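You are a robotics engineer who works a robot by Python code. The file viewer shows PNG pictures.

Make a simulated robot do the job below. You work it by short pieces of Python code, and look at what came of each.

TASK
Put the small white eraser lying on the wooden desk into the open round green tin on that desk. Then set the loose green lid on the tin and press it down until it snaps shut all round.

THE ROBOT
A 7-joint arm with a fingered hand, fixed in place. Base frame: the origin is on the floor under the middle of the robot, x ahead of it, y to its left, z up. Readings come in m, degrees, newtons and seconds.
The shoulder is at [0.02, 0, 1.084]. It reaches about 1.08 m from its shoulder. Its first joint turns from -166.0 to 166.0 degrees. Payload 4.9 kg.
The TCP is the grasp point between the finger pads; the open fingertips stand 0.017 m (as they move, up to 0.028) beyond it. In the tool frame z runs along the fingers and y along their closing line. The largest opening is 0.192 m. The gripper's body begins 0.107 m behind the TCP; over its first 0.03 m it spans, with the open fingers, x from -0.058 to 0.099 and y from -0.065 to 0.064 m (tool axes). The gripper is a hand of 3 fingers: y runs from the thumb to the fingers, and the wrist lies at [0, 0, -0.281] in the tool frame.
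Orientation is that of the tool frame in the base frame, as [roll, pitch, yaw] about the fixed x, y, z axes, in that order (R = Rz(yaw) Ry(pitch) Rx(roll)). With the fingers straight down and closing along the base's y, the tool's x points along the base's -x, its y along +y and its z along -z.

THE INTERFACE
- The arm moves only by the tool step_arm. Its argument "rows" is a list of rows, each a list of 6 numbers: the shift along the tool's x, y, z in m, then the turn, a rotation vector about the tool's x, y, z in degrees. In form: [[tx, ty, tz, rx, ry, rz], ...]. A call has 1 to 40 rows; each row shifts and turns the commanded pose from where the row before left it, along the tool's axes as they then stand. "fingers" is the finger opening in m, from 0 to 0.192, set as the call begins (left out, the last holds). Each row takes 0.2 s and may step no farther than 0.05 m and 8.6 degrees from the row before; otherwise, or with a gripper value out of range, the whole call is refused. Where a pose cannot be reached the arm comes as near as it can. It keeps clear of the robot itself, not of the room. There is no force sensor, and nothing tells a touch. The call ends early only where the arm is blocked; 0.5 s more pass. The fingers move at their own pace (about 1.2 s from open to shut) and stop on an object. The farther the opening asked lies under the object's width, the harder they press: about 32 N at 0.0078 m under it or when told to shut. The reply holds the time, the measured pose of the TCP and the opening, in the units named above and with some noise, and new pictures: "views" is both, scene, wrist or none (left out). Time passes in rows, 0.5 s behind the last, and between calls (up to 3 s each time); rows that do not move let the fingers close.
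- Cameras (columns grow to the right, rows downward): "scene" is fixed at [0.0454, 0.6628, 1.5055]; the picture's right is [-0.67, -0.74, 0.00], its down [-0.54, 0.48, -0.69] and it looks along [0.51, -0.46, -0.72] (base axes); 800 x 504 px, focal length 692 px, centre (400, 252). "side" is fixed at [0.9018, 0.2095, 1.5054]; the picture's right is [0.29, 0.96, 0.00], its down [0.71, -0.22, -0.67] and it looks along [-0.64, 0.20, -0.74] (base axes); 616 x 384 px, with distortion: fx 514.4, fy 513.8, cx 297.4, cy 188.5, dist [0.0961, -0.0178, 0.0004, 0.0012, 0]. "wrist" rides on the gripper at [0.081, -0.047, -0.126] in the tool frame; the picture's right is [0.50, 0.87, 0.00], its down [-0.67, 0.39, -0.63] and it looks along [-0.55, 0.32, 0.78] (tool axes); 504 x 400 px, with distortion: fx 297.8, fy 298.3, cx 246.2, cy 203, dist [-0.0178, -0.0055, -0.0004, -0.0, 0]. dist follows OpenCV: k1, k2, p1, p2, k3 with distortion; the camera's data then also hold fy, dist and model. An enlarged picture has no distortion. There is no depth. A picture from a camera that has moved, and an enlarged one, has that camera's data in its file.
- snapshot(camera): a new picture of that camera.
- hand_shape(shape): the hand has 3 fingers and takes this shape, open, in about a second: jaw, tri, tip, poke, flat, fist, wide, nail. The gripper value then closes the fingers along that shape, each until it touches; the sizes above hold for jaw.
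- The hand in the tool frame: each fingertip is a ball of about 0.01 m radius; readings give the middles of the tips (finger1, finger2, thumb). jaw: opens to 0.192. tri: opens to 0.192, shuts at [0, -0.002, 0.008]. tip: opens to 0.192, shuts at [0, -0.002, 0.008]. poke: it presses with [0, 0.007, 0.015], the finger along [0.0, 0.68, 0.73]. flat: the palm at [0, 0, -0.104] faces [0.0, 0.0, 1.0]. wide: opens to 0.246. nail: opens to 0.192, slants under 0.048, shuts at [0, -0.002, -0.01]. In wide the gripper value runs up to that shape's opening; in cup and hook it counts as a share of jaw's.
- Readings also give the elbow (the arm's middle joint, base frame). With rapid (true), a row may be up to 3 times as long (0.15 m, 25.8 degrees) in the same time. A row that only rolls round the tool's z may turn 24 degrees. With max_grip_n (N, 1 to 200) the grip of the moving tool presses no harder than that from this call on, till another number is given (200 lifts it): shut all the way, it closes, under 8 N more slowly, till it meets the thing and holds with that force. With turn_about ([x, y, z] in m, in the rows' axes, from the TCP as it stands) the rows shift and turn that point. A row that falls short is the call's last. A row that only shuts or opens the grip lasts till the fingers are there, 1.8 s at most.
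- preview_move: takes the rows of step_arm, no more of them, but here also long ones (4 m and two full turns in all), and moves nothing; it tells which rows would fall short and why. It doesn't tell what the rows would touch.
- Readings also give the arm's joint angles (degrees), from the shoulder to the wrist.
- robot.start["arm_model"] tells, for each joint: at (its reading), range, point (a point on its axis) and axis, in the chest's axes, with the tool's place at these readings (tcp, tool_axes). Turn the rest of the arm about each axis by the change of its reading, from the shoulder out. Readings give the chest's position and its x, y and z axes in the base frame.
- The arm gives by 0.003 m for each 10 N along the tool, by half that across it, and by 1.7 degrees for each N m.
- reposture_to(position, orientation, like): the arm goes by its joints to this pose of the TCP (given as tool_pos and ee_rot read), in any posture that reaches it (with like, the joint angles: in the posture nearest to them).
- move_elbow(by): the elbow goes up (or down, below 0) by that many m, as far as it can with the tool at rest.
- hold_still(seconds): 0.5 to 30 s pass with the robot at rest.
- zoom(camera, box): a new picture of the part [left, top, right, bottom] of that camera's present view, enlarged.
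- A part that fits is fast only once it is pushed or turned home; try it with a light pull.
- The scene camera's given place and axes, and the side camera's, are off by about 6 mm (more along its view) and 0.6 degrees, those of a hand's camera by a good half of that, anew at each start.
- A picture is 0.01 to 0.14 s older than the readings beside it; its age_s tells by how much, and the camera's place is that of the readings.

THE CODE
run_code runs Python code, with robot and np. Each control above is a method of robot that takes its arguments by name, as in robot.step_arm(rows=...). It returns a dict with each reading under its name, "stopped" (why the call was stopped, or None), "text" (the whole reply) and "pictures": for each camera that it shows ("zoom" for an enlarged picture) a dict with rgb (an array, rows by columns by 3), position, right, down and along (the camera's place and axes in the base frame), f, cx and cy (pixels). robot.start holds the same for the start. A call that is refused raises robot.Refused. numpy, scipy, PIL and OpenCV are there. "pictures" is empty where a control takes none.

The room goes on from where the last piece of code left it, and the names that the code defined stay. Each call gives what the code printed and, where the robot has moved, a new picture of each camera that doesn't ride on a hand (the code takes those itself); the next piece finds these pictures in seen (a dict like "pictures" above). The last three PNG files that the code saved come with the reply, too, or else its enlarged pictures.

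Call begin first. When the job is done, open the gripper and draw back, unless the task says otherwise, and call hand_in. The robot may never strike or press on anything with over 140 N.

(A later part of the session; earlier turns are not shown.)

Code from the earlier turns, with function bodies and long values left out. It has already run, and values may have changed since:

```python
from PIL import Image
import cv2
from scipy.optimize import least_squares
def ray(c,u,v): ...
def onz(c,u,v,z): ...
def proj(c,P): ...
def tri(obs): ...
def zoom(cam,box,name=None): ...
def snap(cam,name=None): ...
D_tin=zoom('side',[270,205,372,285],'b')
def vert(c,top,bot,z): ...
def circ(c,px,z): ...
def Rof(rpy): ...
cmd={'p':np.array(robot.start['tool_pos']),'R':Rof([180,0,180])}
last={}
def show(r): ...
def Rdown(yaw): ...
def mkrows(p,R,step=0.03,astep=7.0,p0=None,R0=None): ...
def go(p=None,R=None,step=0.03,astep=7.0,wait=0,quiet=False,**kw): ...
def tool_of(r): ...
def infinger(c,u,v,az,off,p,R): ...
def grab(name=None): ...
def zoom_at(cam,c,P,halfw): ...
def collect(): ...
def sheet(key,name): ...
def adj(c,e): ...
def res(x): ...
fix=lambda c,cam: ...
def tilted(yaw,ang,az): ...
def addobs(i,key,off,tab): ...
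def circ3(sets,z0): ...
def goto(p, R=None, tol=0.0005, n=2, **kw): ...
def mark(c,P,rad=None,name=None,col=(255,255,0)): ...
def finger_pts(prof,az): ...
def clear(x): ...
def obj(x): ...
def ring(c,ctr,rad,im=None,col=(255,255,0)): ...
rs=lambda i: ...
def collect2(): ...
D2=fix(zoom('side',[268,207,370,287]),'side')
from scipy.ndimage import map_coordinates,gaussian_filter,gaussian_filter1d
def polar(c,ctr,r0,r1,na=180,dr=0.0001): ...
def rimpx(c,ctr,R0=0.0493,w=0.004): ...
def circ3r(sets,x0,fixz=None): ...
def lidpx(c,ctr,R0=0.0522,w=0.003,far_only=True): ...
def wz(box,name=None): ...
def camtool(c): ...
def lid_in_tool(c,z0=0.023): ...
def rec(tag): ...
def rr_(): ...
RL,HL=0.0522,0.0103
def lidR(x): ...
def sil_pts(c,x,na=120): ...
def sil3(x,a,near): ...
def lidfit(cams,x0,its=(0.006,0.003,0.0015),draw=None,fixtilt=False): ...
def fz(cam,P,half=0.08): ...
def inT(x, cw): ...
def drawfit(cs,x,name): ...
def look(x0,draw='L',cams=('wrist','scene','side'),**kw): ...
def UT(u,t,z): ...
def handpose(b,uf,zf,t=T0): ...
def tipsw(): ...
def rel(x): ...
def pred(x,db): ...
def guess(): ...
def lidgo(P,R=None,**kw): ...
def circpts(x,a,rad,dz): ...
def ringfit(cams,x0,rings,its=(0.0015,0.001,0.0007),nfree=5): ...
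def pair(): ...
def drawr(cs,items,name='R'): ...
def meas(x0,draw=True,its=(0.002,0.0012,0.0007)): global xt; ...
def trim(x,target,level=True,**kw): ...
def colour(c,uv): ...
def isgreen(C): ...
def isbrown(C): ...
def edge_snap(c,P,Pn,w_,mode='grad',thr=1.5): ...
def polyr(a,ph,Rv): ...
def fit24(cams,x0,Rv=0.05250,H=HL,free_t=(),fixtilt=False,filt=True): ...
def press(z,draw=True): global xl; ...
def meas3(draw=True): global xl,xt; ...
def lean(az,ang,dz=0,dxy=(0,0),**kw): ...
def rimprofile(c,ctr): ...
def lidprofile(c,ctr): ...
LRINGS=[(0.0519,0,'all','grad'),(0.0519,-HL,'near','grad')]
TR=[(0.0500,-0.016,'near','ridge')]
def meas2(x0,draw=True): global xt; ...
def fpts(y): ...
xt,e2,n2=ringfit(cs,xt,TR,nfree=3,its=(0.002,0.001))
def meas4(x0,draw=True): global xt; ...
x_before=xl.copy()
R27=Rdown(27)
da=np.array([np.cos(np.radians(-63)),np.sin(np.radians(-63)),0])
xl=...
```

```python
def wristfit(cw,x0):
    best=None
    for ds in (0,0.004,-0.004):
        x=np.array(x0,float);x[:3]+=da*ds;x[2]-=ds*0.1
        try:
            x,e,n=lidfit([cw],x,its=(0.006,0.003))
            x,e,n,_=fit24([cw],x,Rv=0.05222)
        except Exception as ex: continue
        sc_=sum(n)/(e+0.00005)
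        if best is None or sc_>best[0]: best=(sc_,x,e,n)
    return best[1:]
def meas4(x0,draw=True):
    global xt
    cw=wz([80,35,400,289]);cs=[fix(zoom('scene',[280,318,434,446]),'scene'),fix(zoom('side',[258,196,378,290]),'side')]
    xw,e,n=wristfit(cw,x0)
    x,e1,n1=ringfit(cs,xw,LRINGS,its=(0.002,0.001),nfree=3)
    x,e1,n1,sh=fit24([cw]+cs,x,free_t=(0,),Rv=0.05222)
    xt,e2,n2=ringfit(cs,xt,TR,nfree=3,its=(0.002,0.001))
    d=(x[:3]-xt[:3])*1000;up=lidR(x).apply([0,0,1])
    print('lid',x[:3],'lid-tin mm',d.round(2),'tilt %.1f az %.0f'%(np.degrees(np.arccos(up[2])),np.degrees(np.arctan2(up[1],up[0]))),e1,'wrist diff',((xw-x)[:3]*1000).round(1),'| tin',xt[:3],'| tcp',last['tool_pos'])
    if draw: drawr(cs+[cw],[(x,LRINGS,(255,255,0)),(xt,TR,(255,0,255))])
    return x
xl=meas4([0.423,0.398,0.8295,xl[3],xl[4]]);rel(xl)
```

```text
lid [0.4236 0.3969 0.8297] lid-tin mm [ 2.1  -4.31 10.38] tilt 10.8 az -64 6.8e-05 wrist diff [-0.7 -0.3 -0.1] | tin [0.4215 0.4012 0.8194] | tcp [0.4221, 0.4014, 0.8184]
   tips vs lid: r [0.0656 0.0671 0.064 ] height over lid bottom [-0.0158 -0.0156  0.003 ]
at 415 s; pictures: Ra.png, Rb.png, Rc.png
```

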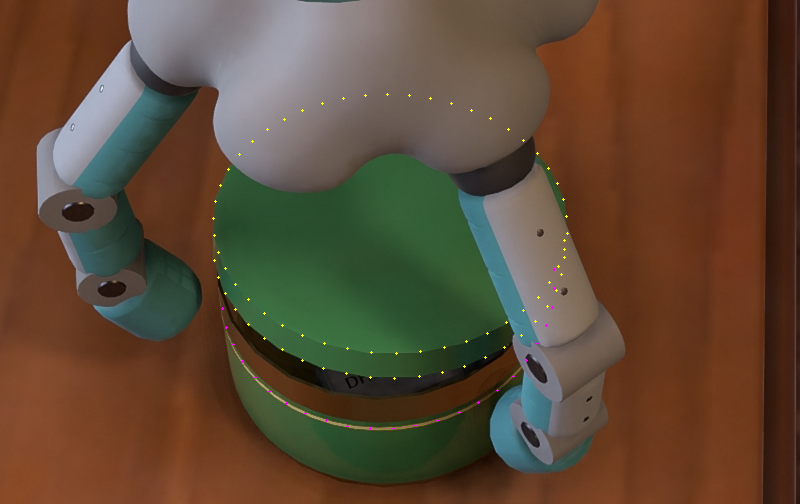

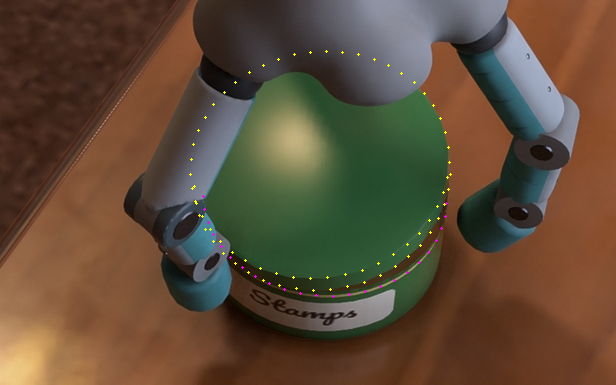

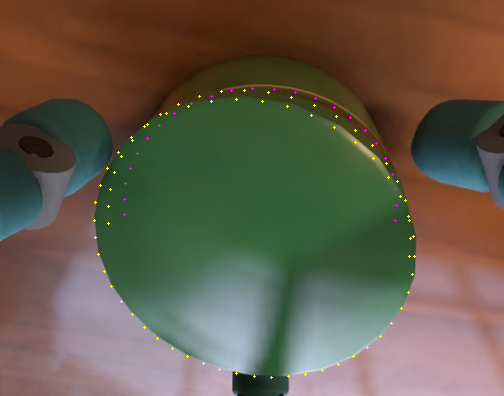

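```python
for g in (0.108,0.104,0.100):
    go(fingers=g,wait=6,quiet=True)
    print('gap',g,last['finger_gap'],last['fingertips'])
    x_=xl.copy();x_[:3]-=da*0.001
    xl=meas4(x_);rel(xl)
    if np.degrees(np.hypot(*xl[3:]))<6: break
```

```text
gap 0.108 0.1076 [[0.0551, 0.0326, 0.0084], [-0.0558, 0.0318, 0.0087], [0.0, -0.0639, 0.0077]]
lid [0.4221 0.3995 0.8298] lid-tin mm [ 0.95 -1.97 13.05] tilt 10.1 az -64 6.3e-05 wrist diff [-0.6 -0.3 -0.3] | tin [0.4212 0.4014 0.8167] | tcp [0.4221, 0.4014, 0.8184]
   tips vs lid: r [0.0622 0.0638 0.0645] height over lid bottom [-0.0151 -0.0156  0.0025]
gap 0.104 0.1037 [[0.053, 0.0302, 0.0082], [-0.0532, 0.031, 0.008], [-0.0001, -0.0621, 0.0082]]
lid [0.4212 0.4005 0.8298] lid-tin mm [ 0.37 -3.18 13.77] tilt 10.0 az -64 6.4e-05 wrist diff [-0.7 -0.3 -0.3] | tin [0.4208 0.4037 0.816 ] | tcp [0.4221, 0.4014, 0.8184]
   tips vs lid: r [0.0583 0.0609 0.0642] height over lid bottom [-0.0142 -0.0144  0.0019]
gap 0.1 0.1003 [[0.0518, 0.03, 0.007], [-0.0527, 0.0302, 0.0072], [0.0, -0.0596, 0.0081]]
lid [0.4206 0.401  0.8298] lid-tin mm [ 0.34 -3.21 13.72] tilt 10.0 az -64 6.2e-05 wrist diff [-0.7 -0.3 -0.2] | tin [0.4202 0.4043 0.816 ] | tcp [0.4221, 0.4013, 0.8184]
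   tips vs lid: r [0.0567 0.0601 0.0625] height over lid bottom [-0.0128 -0.0133  0.0016]
at 420 s; pictures: scene, side, Ra.png, Rb.png, Rc.png
```

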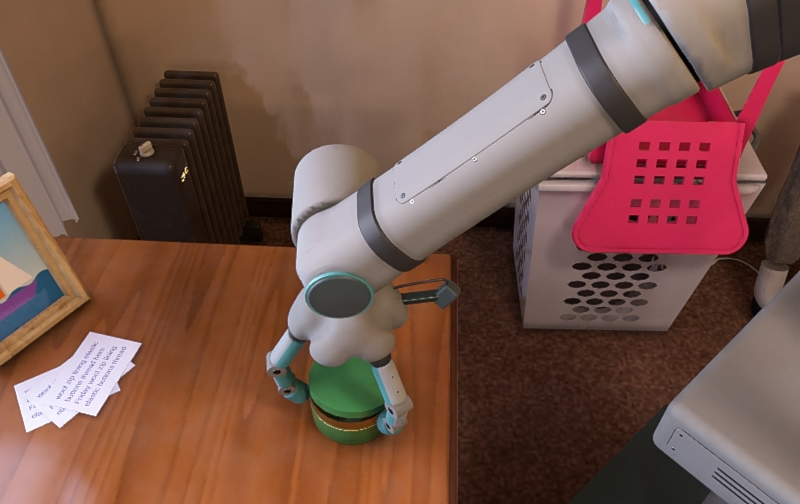

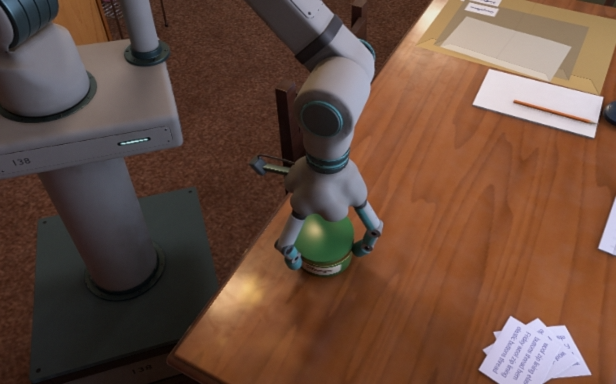

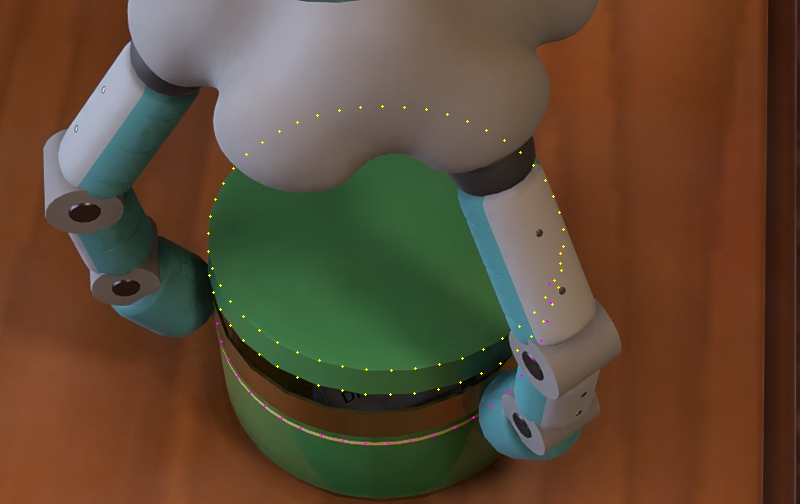

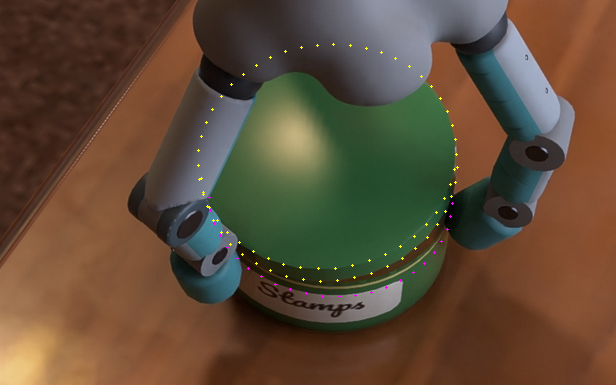

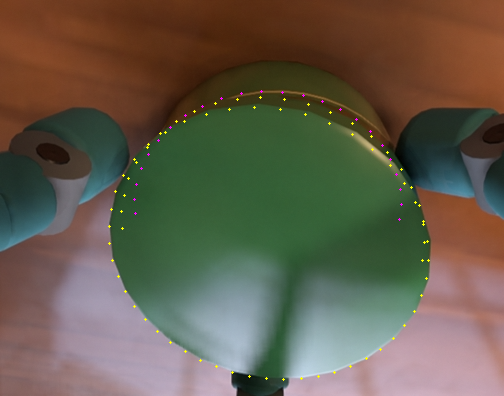

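```python
def tinfit(cs,x0):
    best=None
    for dx,dy in ((0,0),(.003,0),(-.003,0),(0,.003),(0,-.003)):
        x=np.array([x0[0]+dx,x0[1]+dy,0.8195,0,0])
        x,e,n=ringfit(cs,x,TR,nfree=2,its=(0.0015,0.001,0.0007))
        sc_=0
        for c in cs:
            d=c['position']-x[:3];a=np.arctan2(d[1],d[0])+np.linspace(-1.1,1.1,60)
            uv=proj(c,circpts(x,a,0.05,-0.016));sc_+=(colour(c,uv)[:,:2].sum(1)-colour(c,uv+[0,4])[:,:2].sum(1)).mean()
        if best is None or sc_>best[0]: best=(sc_,x,e)
    return best[1],best[2]
def meas4(x0,draw=True):
    global xt
    cw=wz([80,35,400,289]);cs=[fix(zoom('scene',[275,322,429,450]),'scene'),fix(zoom('side',[262,194,382,288]),'side')]
    xw,e,n=wristfit(cw,x0)
    x,e1,n1=ringfit(cs,xw,LRINGS,its=(0.002,0.001),nfree=3)
    x,e1,n1,sh=fit24([cw]+cs,x,free_t=(0,),Rv=0.05222)
    xt,e2=tinfit(cs,xt)
    d=(x[:3]-xt[:3])*1000;up=lidR(x).apply([0,0,1]);db=d-up*HL*1000
    print('lid',x[:3],'top-tin',d.round(2),'bottom-tin',db.round(2),'tilt %.1f az %.0f'%(np.degrees(np.arccos(up[2])),np.degrees(np.arctan2(up[1],up[0]))),e1,'wd',((xw-x)[:3]*1000).round(1),'| tin',xt[:2],'| tcp',last['tool_pos'])
    if draw: drawr(cs+[cw],[(x,LRINGS,(255,255,0)),(xt,TR,(255,0,255))])
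    return x
xl=meas4(xl)
up=lidR(xl).apply([0,0,1]);db=xl[:3]-up*HL-xt[:3]
print('bottom centre offset along low side',db@da, 'implied inner radius',(0.0502-db@da)/up[2])
```

```text
lid [0.4206 0.401  0.8297] top-tin [ 2.   -4.24 10.22] bottom-tin [ 1.21 -2.65  0.07] tilt 9.9 az -63 6.9e-05 wd [-0.7 -0.3 -0.2] | tin [0.4186 0.4052] | tcp [0.4221, 0.4013, 0.8184]
bottom centre offset along low side 0.002911727631125161 implied inner radius 0.048007064661483426
at 420 s; pictures: Ra.png, Rb.png, Rc.png
```

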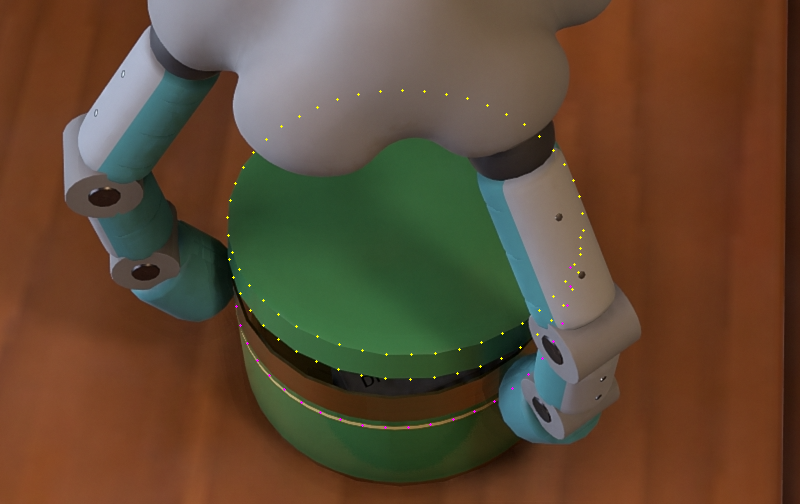

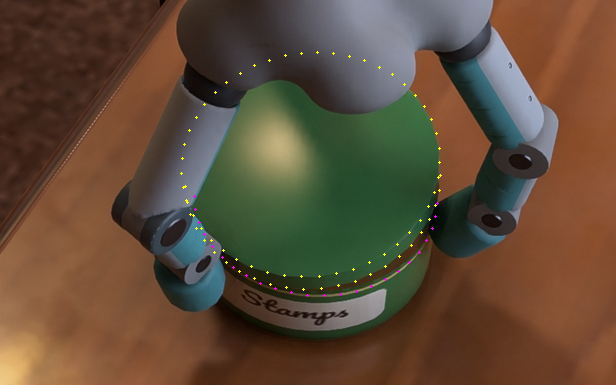

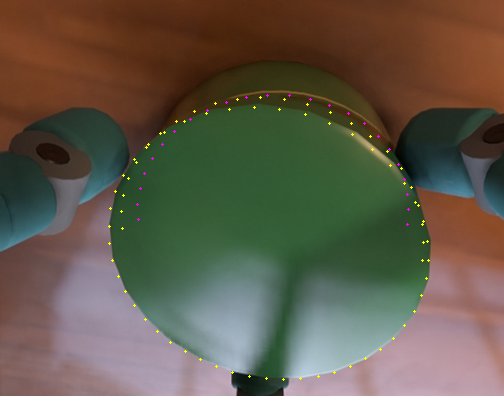

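```python
def lidphase(c,x):
    a=np.linspace(0,2*np.pi,720,endpoint=False);rr=np.arange(0.050,0.0545,0.00005)
    P=x[:3]+lidR(x).apply(np.stack([(np.cos(a)[:,None]*rr).ravel(),(np.sin(a)[:,None]*rr).ravel(),np.zeros(len(a)*len(rr))],1))
    I=colour(c,proj(c,P)).reshape(len(a),len(rr),3)
    D=np.linalg.norm(gaussian_filter1d(I,3,axis=1,order=1),axis=2);D[:,:8]=0;D[:,-8:]=0
    r_=rr[D.argmax(1)];ok=D.max(1)>0.35;best=None
    for ph in np.radians([0,4,8,12]):
        s=least_squares(lambda y:polyr(a[ok],y[0],y[1])+y[2]*np.cos(a[ok])+y[3]*np.sin(a[ok])+y[4]*np.cos(2*a[ok])+y[5]*np.sin(2*a[ok])-r_[ok],[ph,0.0522,0,0,0,0],x_scale=[.02]+[.001]*5,loss='cauchy',f_scale=0.0001)
        if best is None or s.cost<best.cost: best=s
    return round(float(np.degrees(best.x[0])%15),1)
def unwrap(c,ctr,a0=-90,a1=50):
    a=np.radians(np.arange(a0,a1,0.1));z=np.arange(-0.020,-0.048,-0.0002)
    P=np.stack([ctr[0]+0.0501*np.cos(a)[None,:]+0*z[:,None],ctr[1]+0.0501*np.sin(a)[None,:]+0*z[:,None],0.8195+z[:,None]+0*a[None,:]],2)
    return colour(c,proj(c,P.reshape(-1,3))).reshape(len(z),len(a),3)
U0=unwrap(fix(D_tin,'side'),[0.4179,0.3992])
def tinrot(c,ctr):
    U=unwrap(c,ctr);g0=U0[:,:,2].astype(np.float32);g=U[:,:,2].astype(np.float32)
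    res=cv2.matchTemplate(g,g0[25:115,380:900],cv2.TM_CCOEFF_NORMED);_,mx,_,loc=cv2.minMaxLoc(res)
    return round((loc[0]-380)*0.1,1),round(mx,2),U
cd=fix(zoom('side',[270,205,372,285]),'side')
rot,q,U=tinrot(cd,xt);print('tin turned by',rot,q,'phase',(3.7+rot)%15)
print('check earlier',tinrot(D2,[0.4192,0.3965])[:2])
print('lid phase',lidphase(wz([80,35,400,289]),xl))
Image.fromarray(np.vstack([U0,U]).astype(np.uint8)).save('a.png')
go(fingers=0.120,wait=5,quiet=True)
xl=meas4(xl,draw=False)
Rg=lidR(xl)*R27;up=lidR(xl).apply([0,0,1])
go(xl[:3]+up*0.0005,Rg,step=0.002,astep=1.5,wait=3)
xl=meas4(xl);rel(xl)
```

```text
tin turned by -0.7 0.99 phase 3.0
check earlier (-0.8, 1.0)
lid phase 14.6
lid [0.4207 0.4009 0.8296] top-tin [ 2.07 -4.33 10.12] bottom-tin [ 1.29 -2.75 -0.03] tilt 9.8 az -64 7.4e-05 wd [-0.7 -0.1 -0.1] | tin [0.4186 0.4052] | tcp [0.4221, 0.4014, 0.8184]
t 423.7 pos [0.4231 0.4011 0.8314] rot [170.2, 0.1, -153.0] gap 0.1189 stop None
   tips [[0.0597, 0.035, 0.0082], [-0.0602, 0.0353, 0.0068], [0.0005, -0.0702, 0.0082]] q [-47.1, 17.9, 26.4, 85.4, 12.5, 47.5, -78.2]
lid [0.4207 0.4009 0.8296] top-tin [ 2.06 -4.34 10.12] bottom-tin [ 1.3  -2.75 -0.03] tilt 9.8 az -64 7e-05 wd [-1.2  0.4 -0.2] | tin [0.4186 0.4052] | tcp [0.4231, 0.4011, 0.8314]
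   tips vs lid: r [0.067  0.0714 0.0708] height over lid bottom [0.0041 0.0052 0.0041]
at 424 s; pictures: scene, side, Ra.png, Rb.png, Rc.png
```

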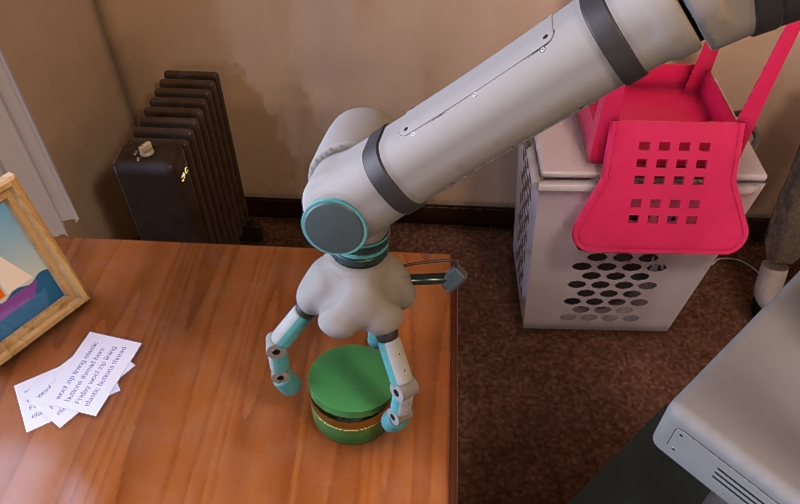

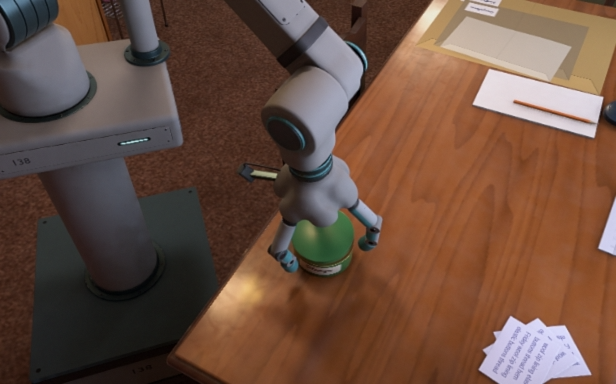

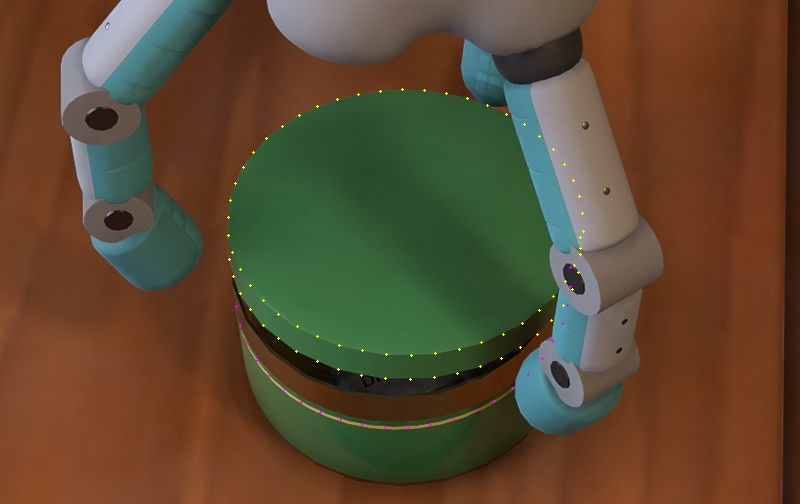

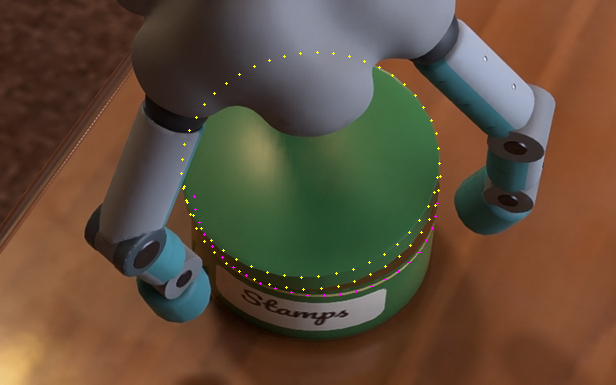

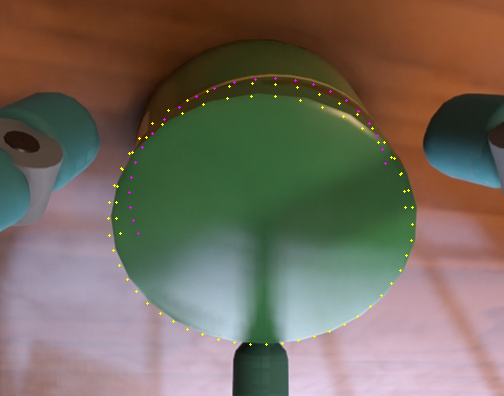

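```python
def lidT(x0=(0,0,0.001,0,0)):
    c=camtool(wz([100,45,400,283]))
    # tool frame has z down: mirror into an 'up' frame by a half turn about x
    F=np.diag([1,-1,-1.]);d=dict(c)
    for k in ('position','right','down','along'): d[k]=F@np.array(c[k])
    x=np.array([x0[0],-x0[1],-x0[2],x0[3],-x0[4]],float)
    x,e,n=lidfit([d],x,its=(0.005,0.003));x,e,n,_=fit24([d],x,Rv=0.05222)
    return F@x[:3],np.degrees([x[3],-x[4]]).round(2),lidphase(d,x),e
L=lidT();print(L)
dv=L[0]-np.array([0,0,0.0005])
go(cmd['p']+cmd['R'].apply(dv),step=0.001,wait=2,fingers=0.110,quiet=True)
go(wait=3,quiet=True)
L=lidT();print(L)
```

```text
(array([0.0007, 0.001 , 0.0012]), array([-0.07, -0.21]), 2.3, 4e-05)
(array([-0.001 ,  0.0003,  0.0003]), array([-0.09, -0.18]), 2.3, 4.3e-05)
at 426 s; pictures: scene, side, 708_zoom.png, 711_zoom.png
```

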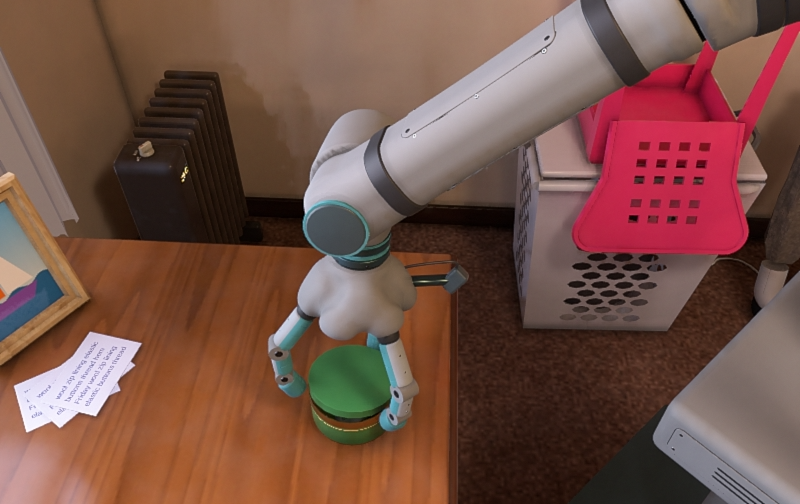

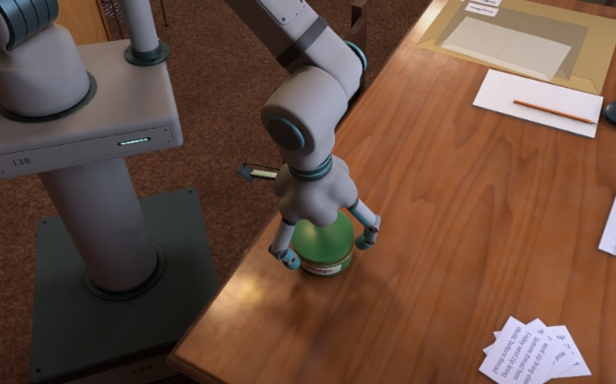

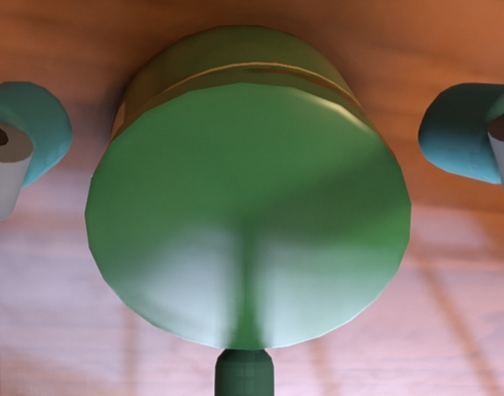

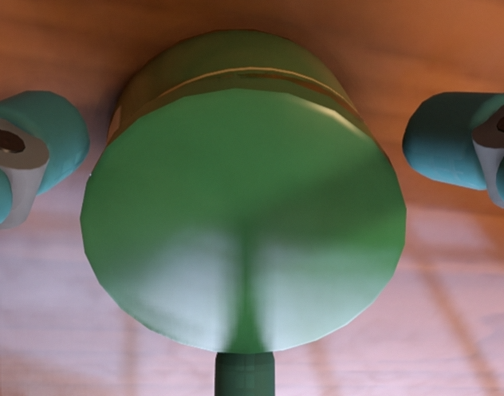

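```python
go(fingers=0.104,max_grip_n=4,wait=5,quiet=True)
go(fingers=0.096,max_grip_n=5,wait=8)
L=lidT();print(L)
ok=abs(L[0][2])<0.003 and np.hypot(*L[1])<2
if ok:
    go(cmd['p']+[0,0,0.004]+da*0.001,step=0.001,wait=2,quiet=True)
    L=lidT();print(L)
    x_=xl.copy();x_[2]+=0.004;xl=meas4(x_)
```

```text
t 429.6 pos [0.4204 0.401  0.8303] rot [170.2, 0.1, -153.0] gap 0.1016 stop None
   tips [[0.0508, 0.0302, 0.0064], [-0.0526, 0.0312, 0.0071], [-0.0008, -0.0611, 0.0068]] q [-47.3, 17.7, 26.5, 85.7, 12.5, 47.3, -78.1]
(array([-0.0007,  0.0011,  0.    ]), array([0.04, 0.02]), 2.4, 6.7e-05)
(array([-0.0009,  0.0009,  0.0001]), array([-0.07, -0.13]), 2.2, 5.9e-05)
lid [0.421  0.4008 0.8355] top-tin [ 3.09 -4.93 15.97] bottom-tin [ 2.33 -3.34  5.82] tilt 9.8 az -64 7.5e-05 wd [-1.3  0.8 -0.5] | tin [0.4179 0.4058] | tcp [0.4199, 0.4007, 0.8352]
at 431 s; pictures: scene, side, Ra.png, Rb.png, Rc.png
```

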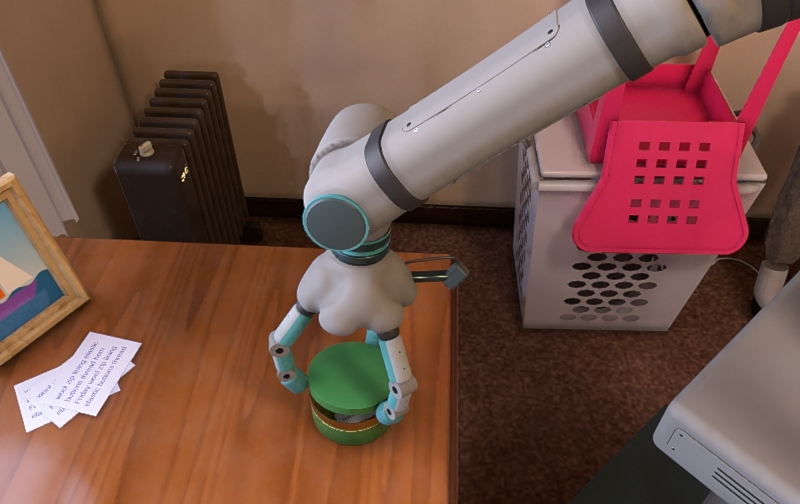

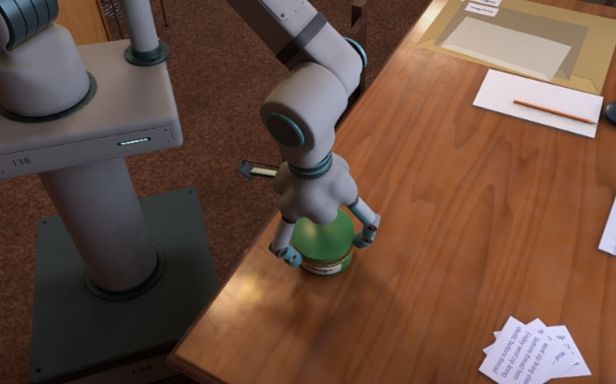

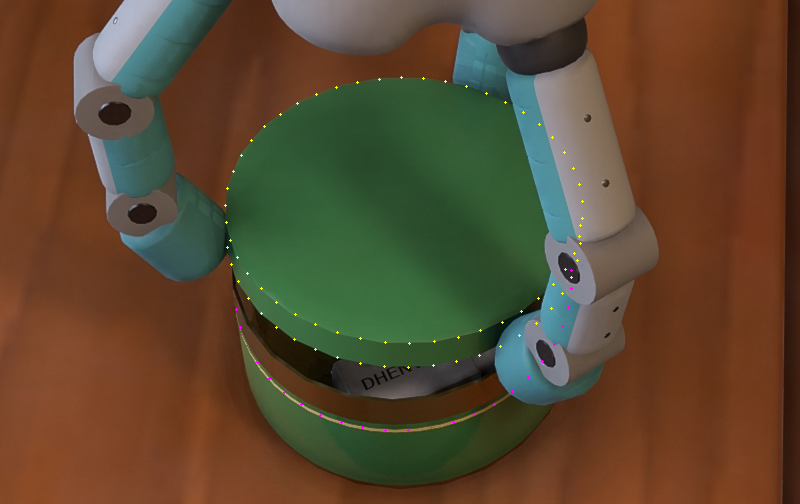

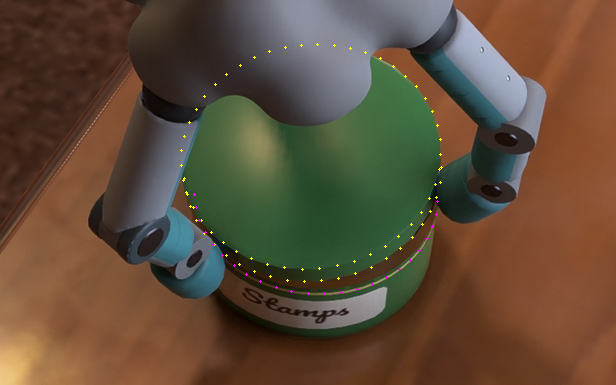

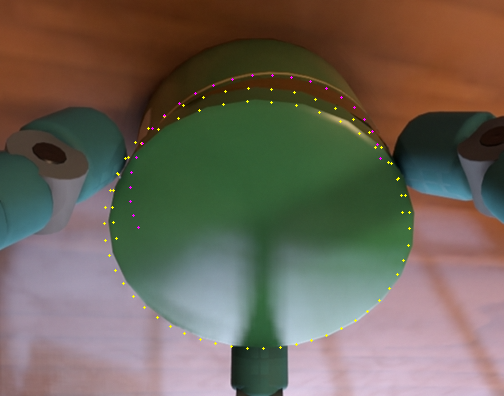

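```python
LT=np.array([-0.0008,0.001,0.0])
go(cmd['p']+[0,0,0.006],step=0.002,quiet=True)
lidgo([xt[0],xt[1],0.843],Rdown(27),step=0.002,astep=2,quiet=True)
lidgo([xt[0],xt[1],0.838],Rdown(45.4),step=0.002,astep=3,wait=2)
def meas5(x0,draw=True):
    global xt
    cw=wz([100,45,400,283]);cs=[fix(zoom('scene',[280,328,424,452]),'scene'),fix(zoom('side',[268,194,376,282]),'side')]
    x,e,n=ringfit(cs,x0,LRINGS,its=(0.003,0.0015),nfree=3)
    x,e,n,sh=fit24([cw]+cs,x,free_t=(0,),Rv=0.05222)
    xt,e2=tinfit(cs,xt)
    d=(x[:3]-xt[:3])*1000
    xw=x.copy();xw[:3]+=sh
    print('lid-tin mm',d.round(2),'tilt',np.degrees(x[3:]).round(2),'phase',lidphase(cw,xw),e,'| tin',xt[:2],'| tcp',last['tool_pos'],'cmd',cmd['p'])
    if draw:
        drawr(cs,[(x,LRINGS,(255,255,0)),(xt,TR,(255,0,255))]);Image.fromarray(cw['rgb']).save('Rc.png')
    return x
xl=meas5(guess(),draw=False)
trim(xl,[xt[0],xt[1],0.8325],step=0.0015,wait=3,quiet=True)
xl=meas5([xt[0],xt[1],0.8325,0,0])
```

```text
t 435.2 pos [0.4166 0.4041 0.8404] rot [179.8, -0.2, -134.7] gap 0.1011 stop None
   tips [[0.0505, 0.0286, 0.0081], [-0.0534, 0.0301, 0.0064], [0.0008, -0.0611, 0.0085]] q [-52.3, 18.7, 25.7, 84.9, 0.2, 51.0, -83.1]
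lid-tin mm [-1.07 -1.32 19.8 ] tilt [ 0.04 -0.02] phase 2.8 7.7e-05 | tin [0.4178 0.4058] | tcp [0.4166, 0.4041, 0.8404] cmd [0.418  0.4045 0.838 ]
lid-tin mm [ 0.86  0.53 12.2 ] tilt [0.14 0.2 ] phase 2.8 8.4e-05 | tin [0.4178 0.4058] | tcp [0.4184, 0.4067, 0.8327] cmd [0.4191 0.4058 0.8312]
at 437 s; pictures: scene, side, Ra.png, Rb.png, Rc.png
```

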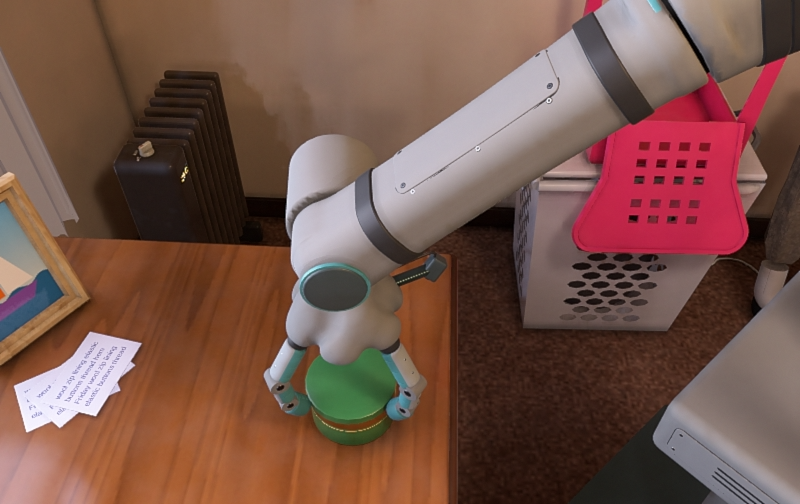

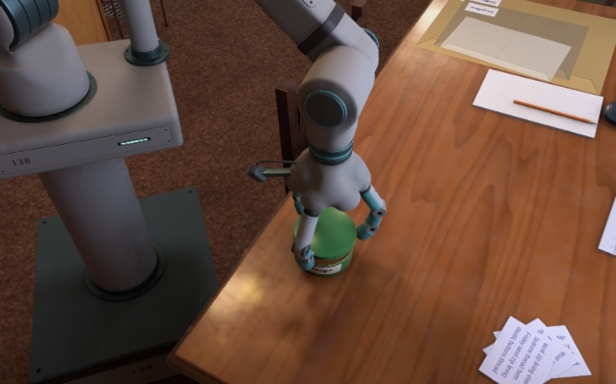

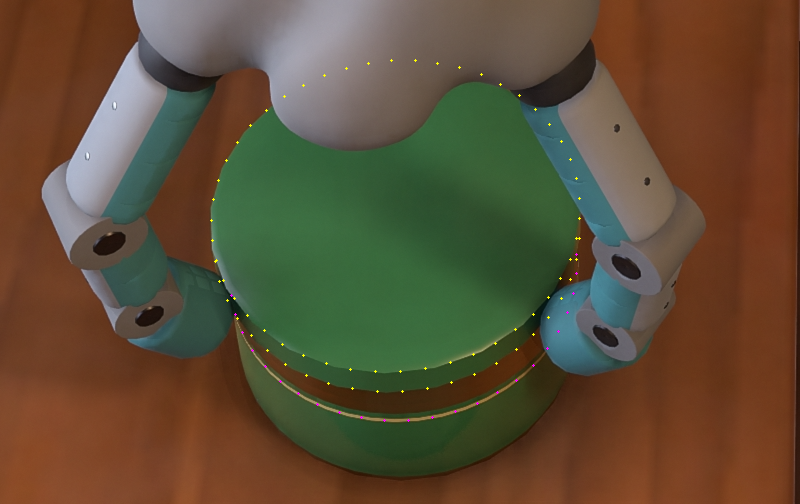

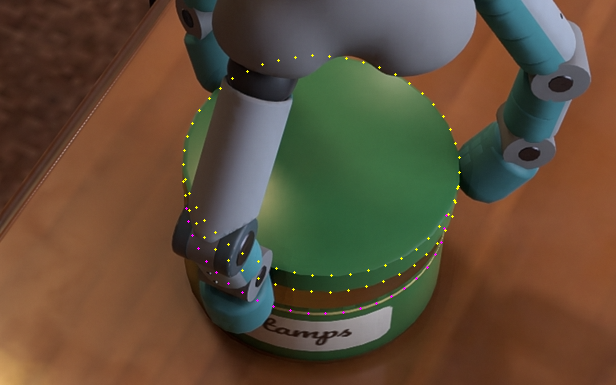

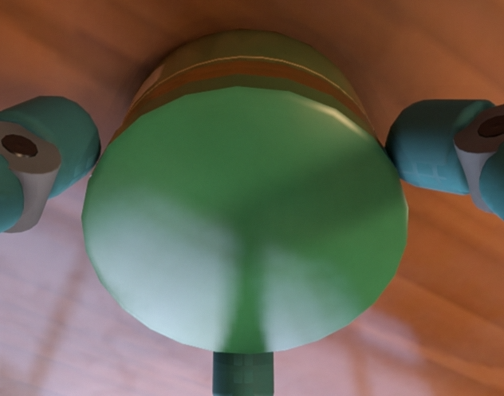

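```python
def seek(n=6,z=None,tol=0.0002,gain=0.6):
    global xl
    for i in range(n):
        e=(xt[:2]-xl[:2])*gain
        p=cmd['p']+[e[0],e[1],0]
        if z is not None: p[2]=z
        go(p,step=0.001,wait=2,quiet=True)
        xl=meas5(xl)
        if xl[2]-xt[2]<0.0097 or np.degrees(np.hypot(*xl[3:]))>1.5: return True
        if np.hypot(*(xt[:2]-xl[:2]))<tol and xl[2]-xt[2]<0.0107: break
    return False
seek(1,z=0.8298)
print(seek(6,z=0.8284))
```

```text
lid-tin mm [ 0.27 -0.05 11.83] tilt [0.12 0.19] phase 2.7 8.6e-05 | tin [0.4178 0.4058] | tcp [0.4177, 0.4051, 0.8322] cmd [0.4186 0.4055 0.8298]
lid-tin mm [ 0.19 -0.1   8.64] tilt [0.06 0.24] phase 2.7 9.2e-05 | tin [0.4178 0.4058] | tcp [0.4185, 0.4062, 0.8286] cmd [0.4184 0.4055 0.8284]
True
at 439 s; pictures: scene, side, Ra.png, Rb.png, Rc.png
```

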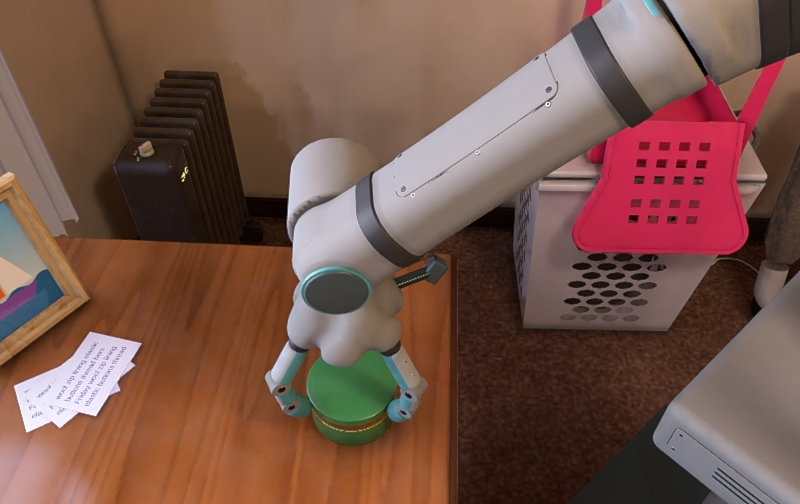

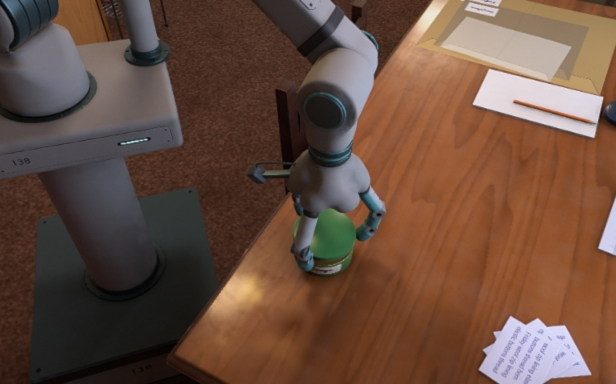

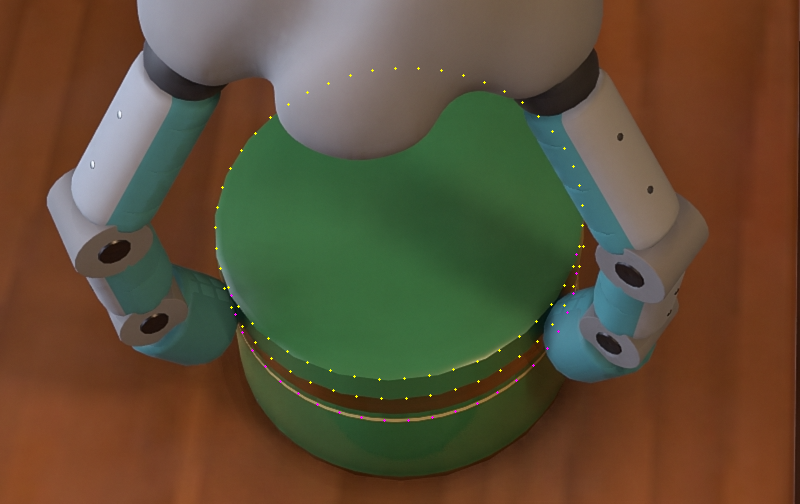

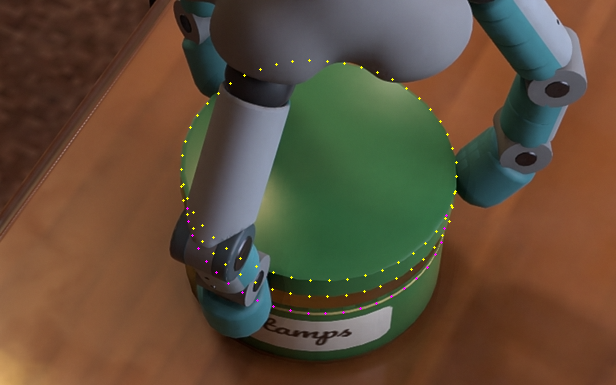

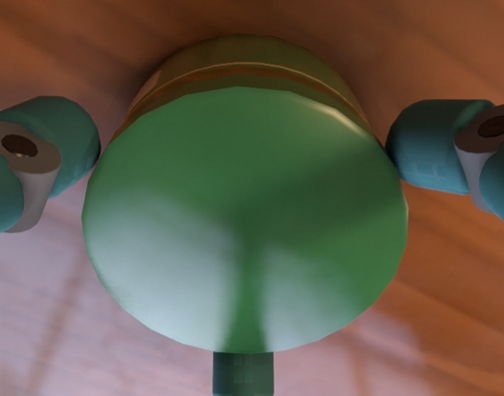

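```python
for i in range(6):
    h0=xl[2]
    go(cmd['p']+[0,0,-0.0016],step=0.0008,wait=2,quiet=True)
    x_=xl.copy();x_[2]-=0.001
    xl=meas5(x_)
    L=lidT();print('    in hand',L[0],L[1])
    if np.degrees(np.hypot(*xl[3:]))>2 or xl[2]-cmd['p'][2]>0.0028: break
```

```text
lid-tin mm [-0.34 -0.62  8.26] tilt [0.11 0.22] phase 2.8 9e-05 | tin [0.4178 0.4058] | tcp [0.4185, 0.4052, 0.8284] cmd [0.4184 0.4055 0.8268]
    in hand [-0.0004  0.0005  0.0002] [-0.3  -0.31]
lid-tin mm [ 0.52 -1.08  6.79] tilt [0.11 0.23] phase 2.8 8.9e-05 | tin [0.4179 0.4057] | tcp [0.4191, 0.4044, 0.826] cmd [0.4184 0.4055 0.8252]
    in hand [-0.0004  0.0005  0.0002] [-0.29 -0.34]
lid-tin mm [ 0.6  -1.01  5.23] tilt [0.07 0.23] phase 2.7 8e-05 | tin [0.4179 0.4057] | tcp [0.4179, 0.4045, 0.8253] cmd [0.4184 0.4055 0.8236]
    in hand [-0.0004  0.0005  0.0002] [-0.3  -0.34]
lid-tin mm [ 1.1  -0.26  3.36] tilt [0.19 0.2 ] phase 2.8 8.5e-05 | tin [0.418  0.4058] | tcp [0.4186, 0.4055, 0.8232] cmd [0.4184 0.4055 0.822 ]
    in hand [-0.0004  0.0005  0.0003] [-0.35 -0.36]
lid-tin mm [ 0.72 -0.71  1.98] tilt [-0.09 -0.24] phase 2.6 7.8e-05 | tin [0.418  0.4058] | tcp [0.4187, 0.4045, 0.8224] cmd [0.4184 0.4055 0.8204]
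    in hand [-0.001   0.0016 -0.0005] [ 2.15 -0.39]
lid-tin mm [ 0.93 -0.05  1.96] tilt [-0.16 -0.26] phase 2.6 8.1e-05 | tin [0.4181 0.4059] | tcp [0.4191, 0.4068, 0.8226] cmd [0.4184 0.4055 0.8188]
    in hand [ 0.      0.0006 -0.0006] [ 0.08 -0.39]
at 444 s; pictures: scene, side, Ra.png, Rb.png, Rc.png
```

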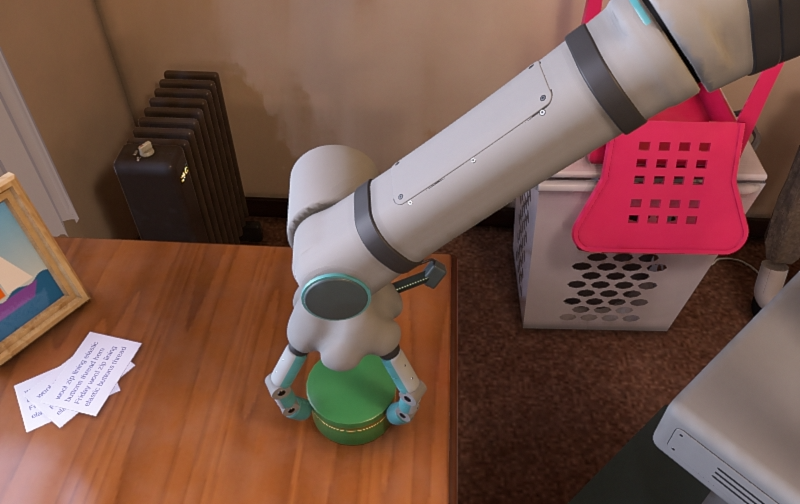

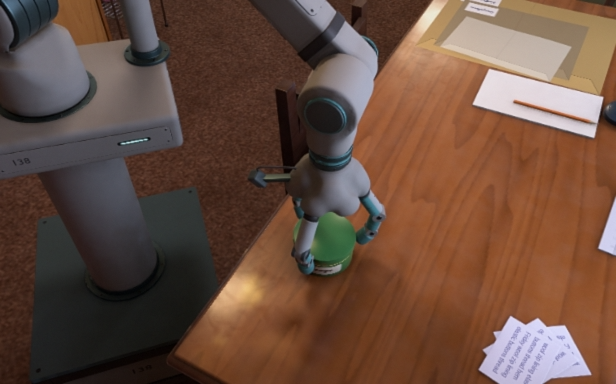

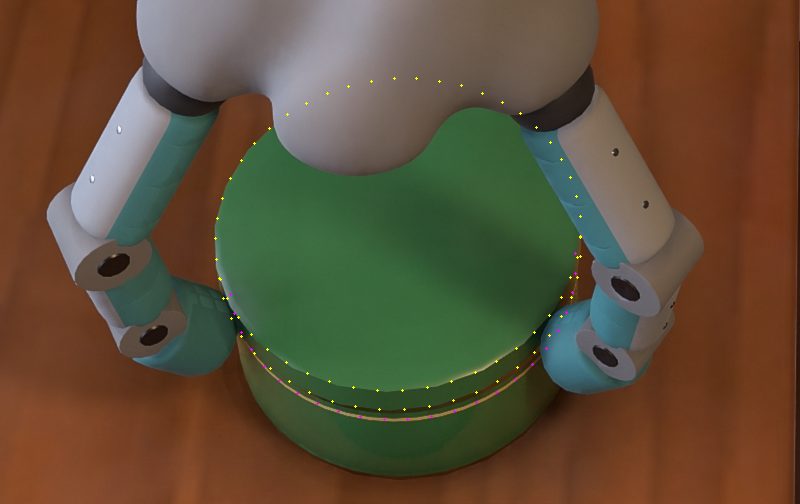

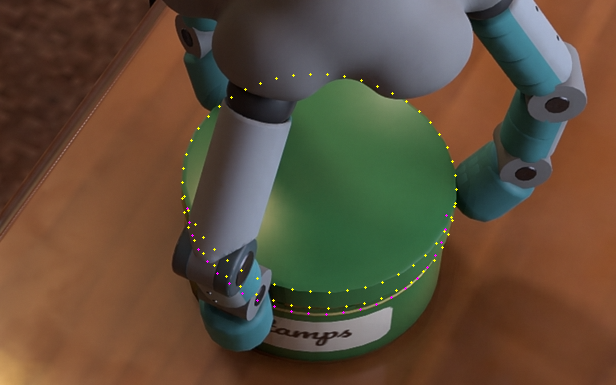

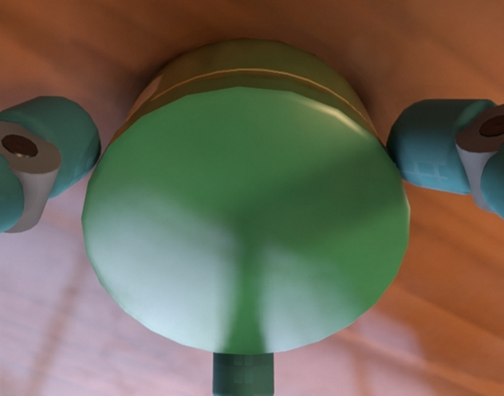

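```python
go(cmd['p']+[0,0,0.002],step=0.001,wait=1,quiet=True)
go(fingers=0.122,wait=6,quiet=True)
go([0.4183,0.4056,0.857],step=0.006,wait=2,quiet=True)
xl=meas5(xl,draw=False)
go([0.4181,0.4058,0.857],fingers=0.060,max_grip_n=30,wait=7,quiet=True)
go([0.4181,0.4058,0.844],step=0.003,wait=1)
def meas6(draw=True):
    global xl,xt
    cs=[fix(zoom('scene',[280,328,424,452]),'scene'),fix(zoom('side',[268,194,376,282]),'side')]
    x0=xl.copy();x0[3:]=0
    xl,e,n=ringfit(cs,x0,LRINGS,its=(0.002,0.001,0.0007),nfree=3)
    xt,e2=tinfit(cs,xt)
    print('   F~%.0f N'%((last['tool_pos'][2]-cmd['p'][2])/0.0003),'lid-tin mm',((xl[:3]-xt[:3])*1000).round(2),e,'tin',xt[:2],'tcp',last['tool_pos'],last['ee_rot'])
    if draw:
        for c,k in zip(cs,'ab'): Image.fromarray(c['rgb']).save('R'+k+'.png')
for z in (0.840,0.837,0.834,0.831,0.828):
    r=go([0.4181,0.4058,z],step=0.001,wait=3,quiet=True);meas6()
    if r['stopped']: break
```

```text
lid-tin mm [ 0.18 -0.04  2.06] tilt [ 0.14 -0.12] phase 2.3 4.7e-05 | tin [0.418  0.4058] | tcp [0.4183, 0.4065, 0.8586] cmd [0.4183 0.4056 0.857 ]
t 453.3 pos [0.4176 0.4047 0.8465] rot [179.9, -0.2, -134.6] gap 0.0596 stop None
   tips [[0.0333, 0.0204, 0.0081], [-0.0337, 0.0201, 0.0075], [-0.0004, -0.0406, 0.0081]] q [-52.4, 18.3, 25.4, 84.8, 0.2, 51.7, -83.0]
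   F~5 N lid-tin mm [ 0.08 -0.29  2.07] 0.00015 tin [0.4182 0.4059] tcp [0.4183, 0.4063, 0.8414] [179.9, -0.2, -134.6]
   F~15 N lid-tin mm [ 0.07 -0.28  2.04] 0.00016 tin [0.4183 0.406 ] tcp [0.4186, 0.4061, 0.8414] [179.9, 0.0, -134.8]
   F~24 N lid-tin mm [ 0.05 -0.32  2.01] 0.00015 tin [0.4183 0.4061] tcp [0.4184, 0.4066, 0.8413] [179.7, 0.0, -134.6]
   F~35 N lid-tin mm [ 0.07 -0.34  2.  ] 0.00015 tin [0.4184 0.4062] tcp [0.4194, 0.4071, 0.8414] [-180.0, 0.3, -134.8]
   F~45 N lid-tin mm [ 0.09 -0.32  2.  ] 0.00015 tin [0.4185 0.4063] tcp [0.4195, 0.4076, 0.8414] [180.0, 0.0, -134.9]
at 461 s; pictures: scene, side, Ra.png, Rb.png
```

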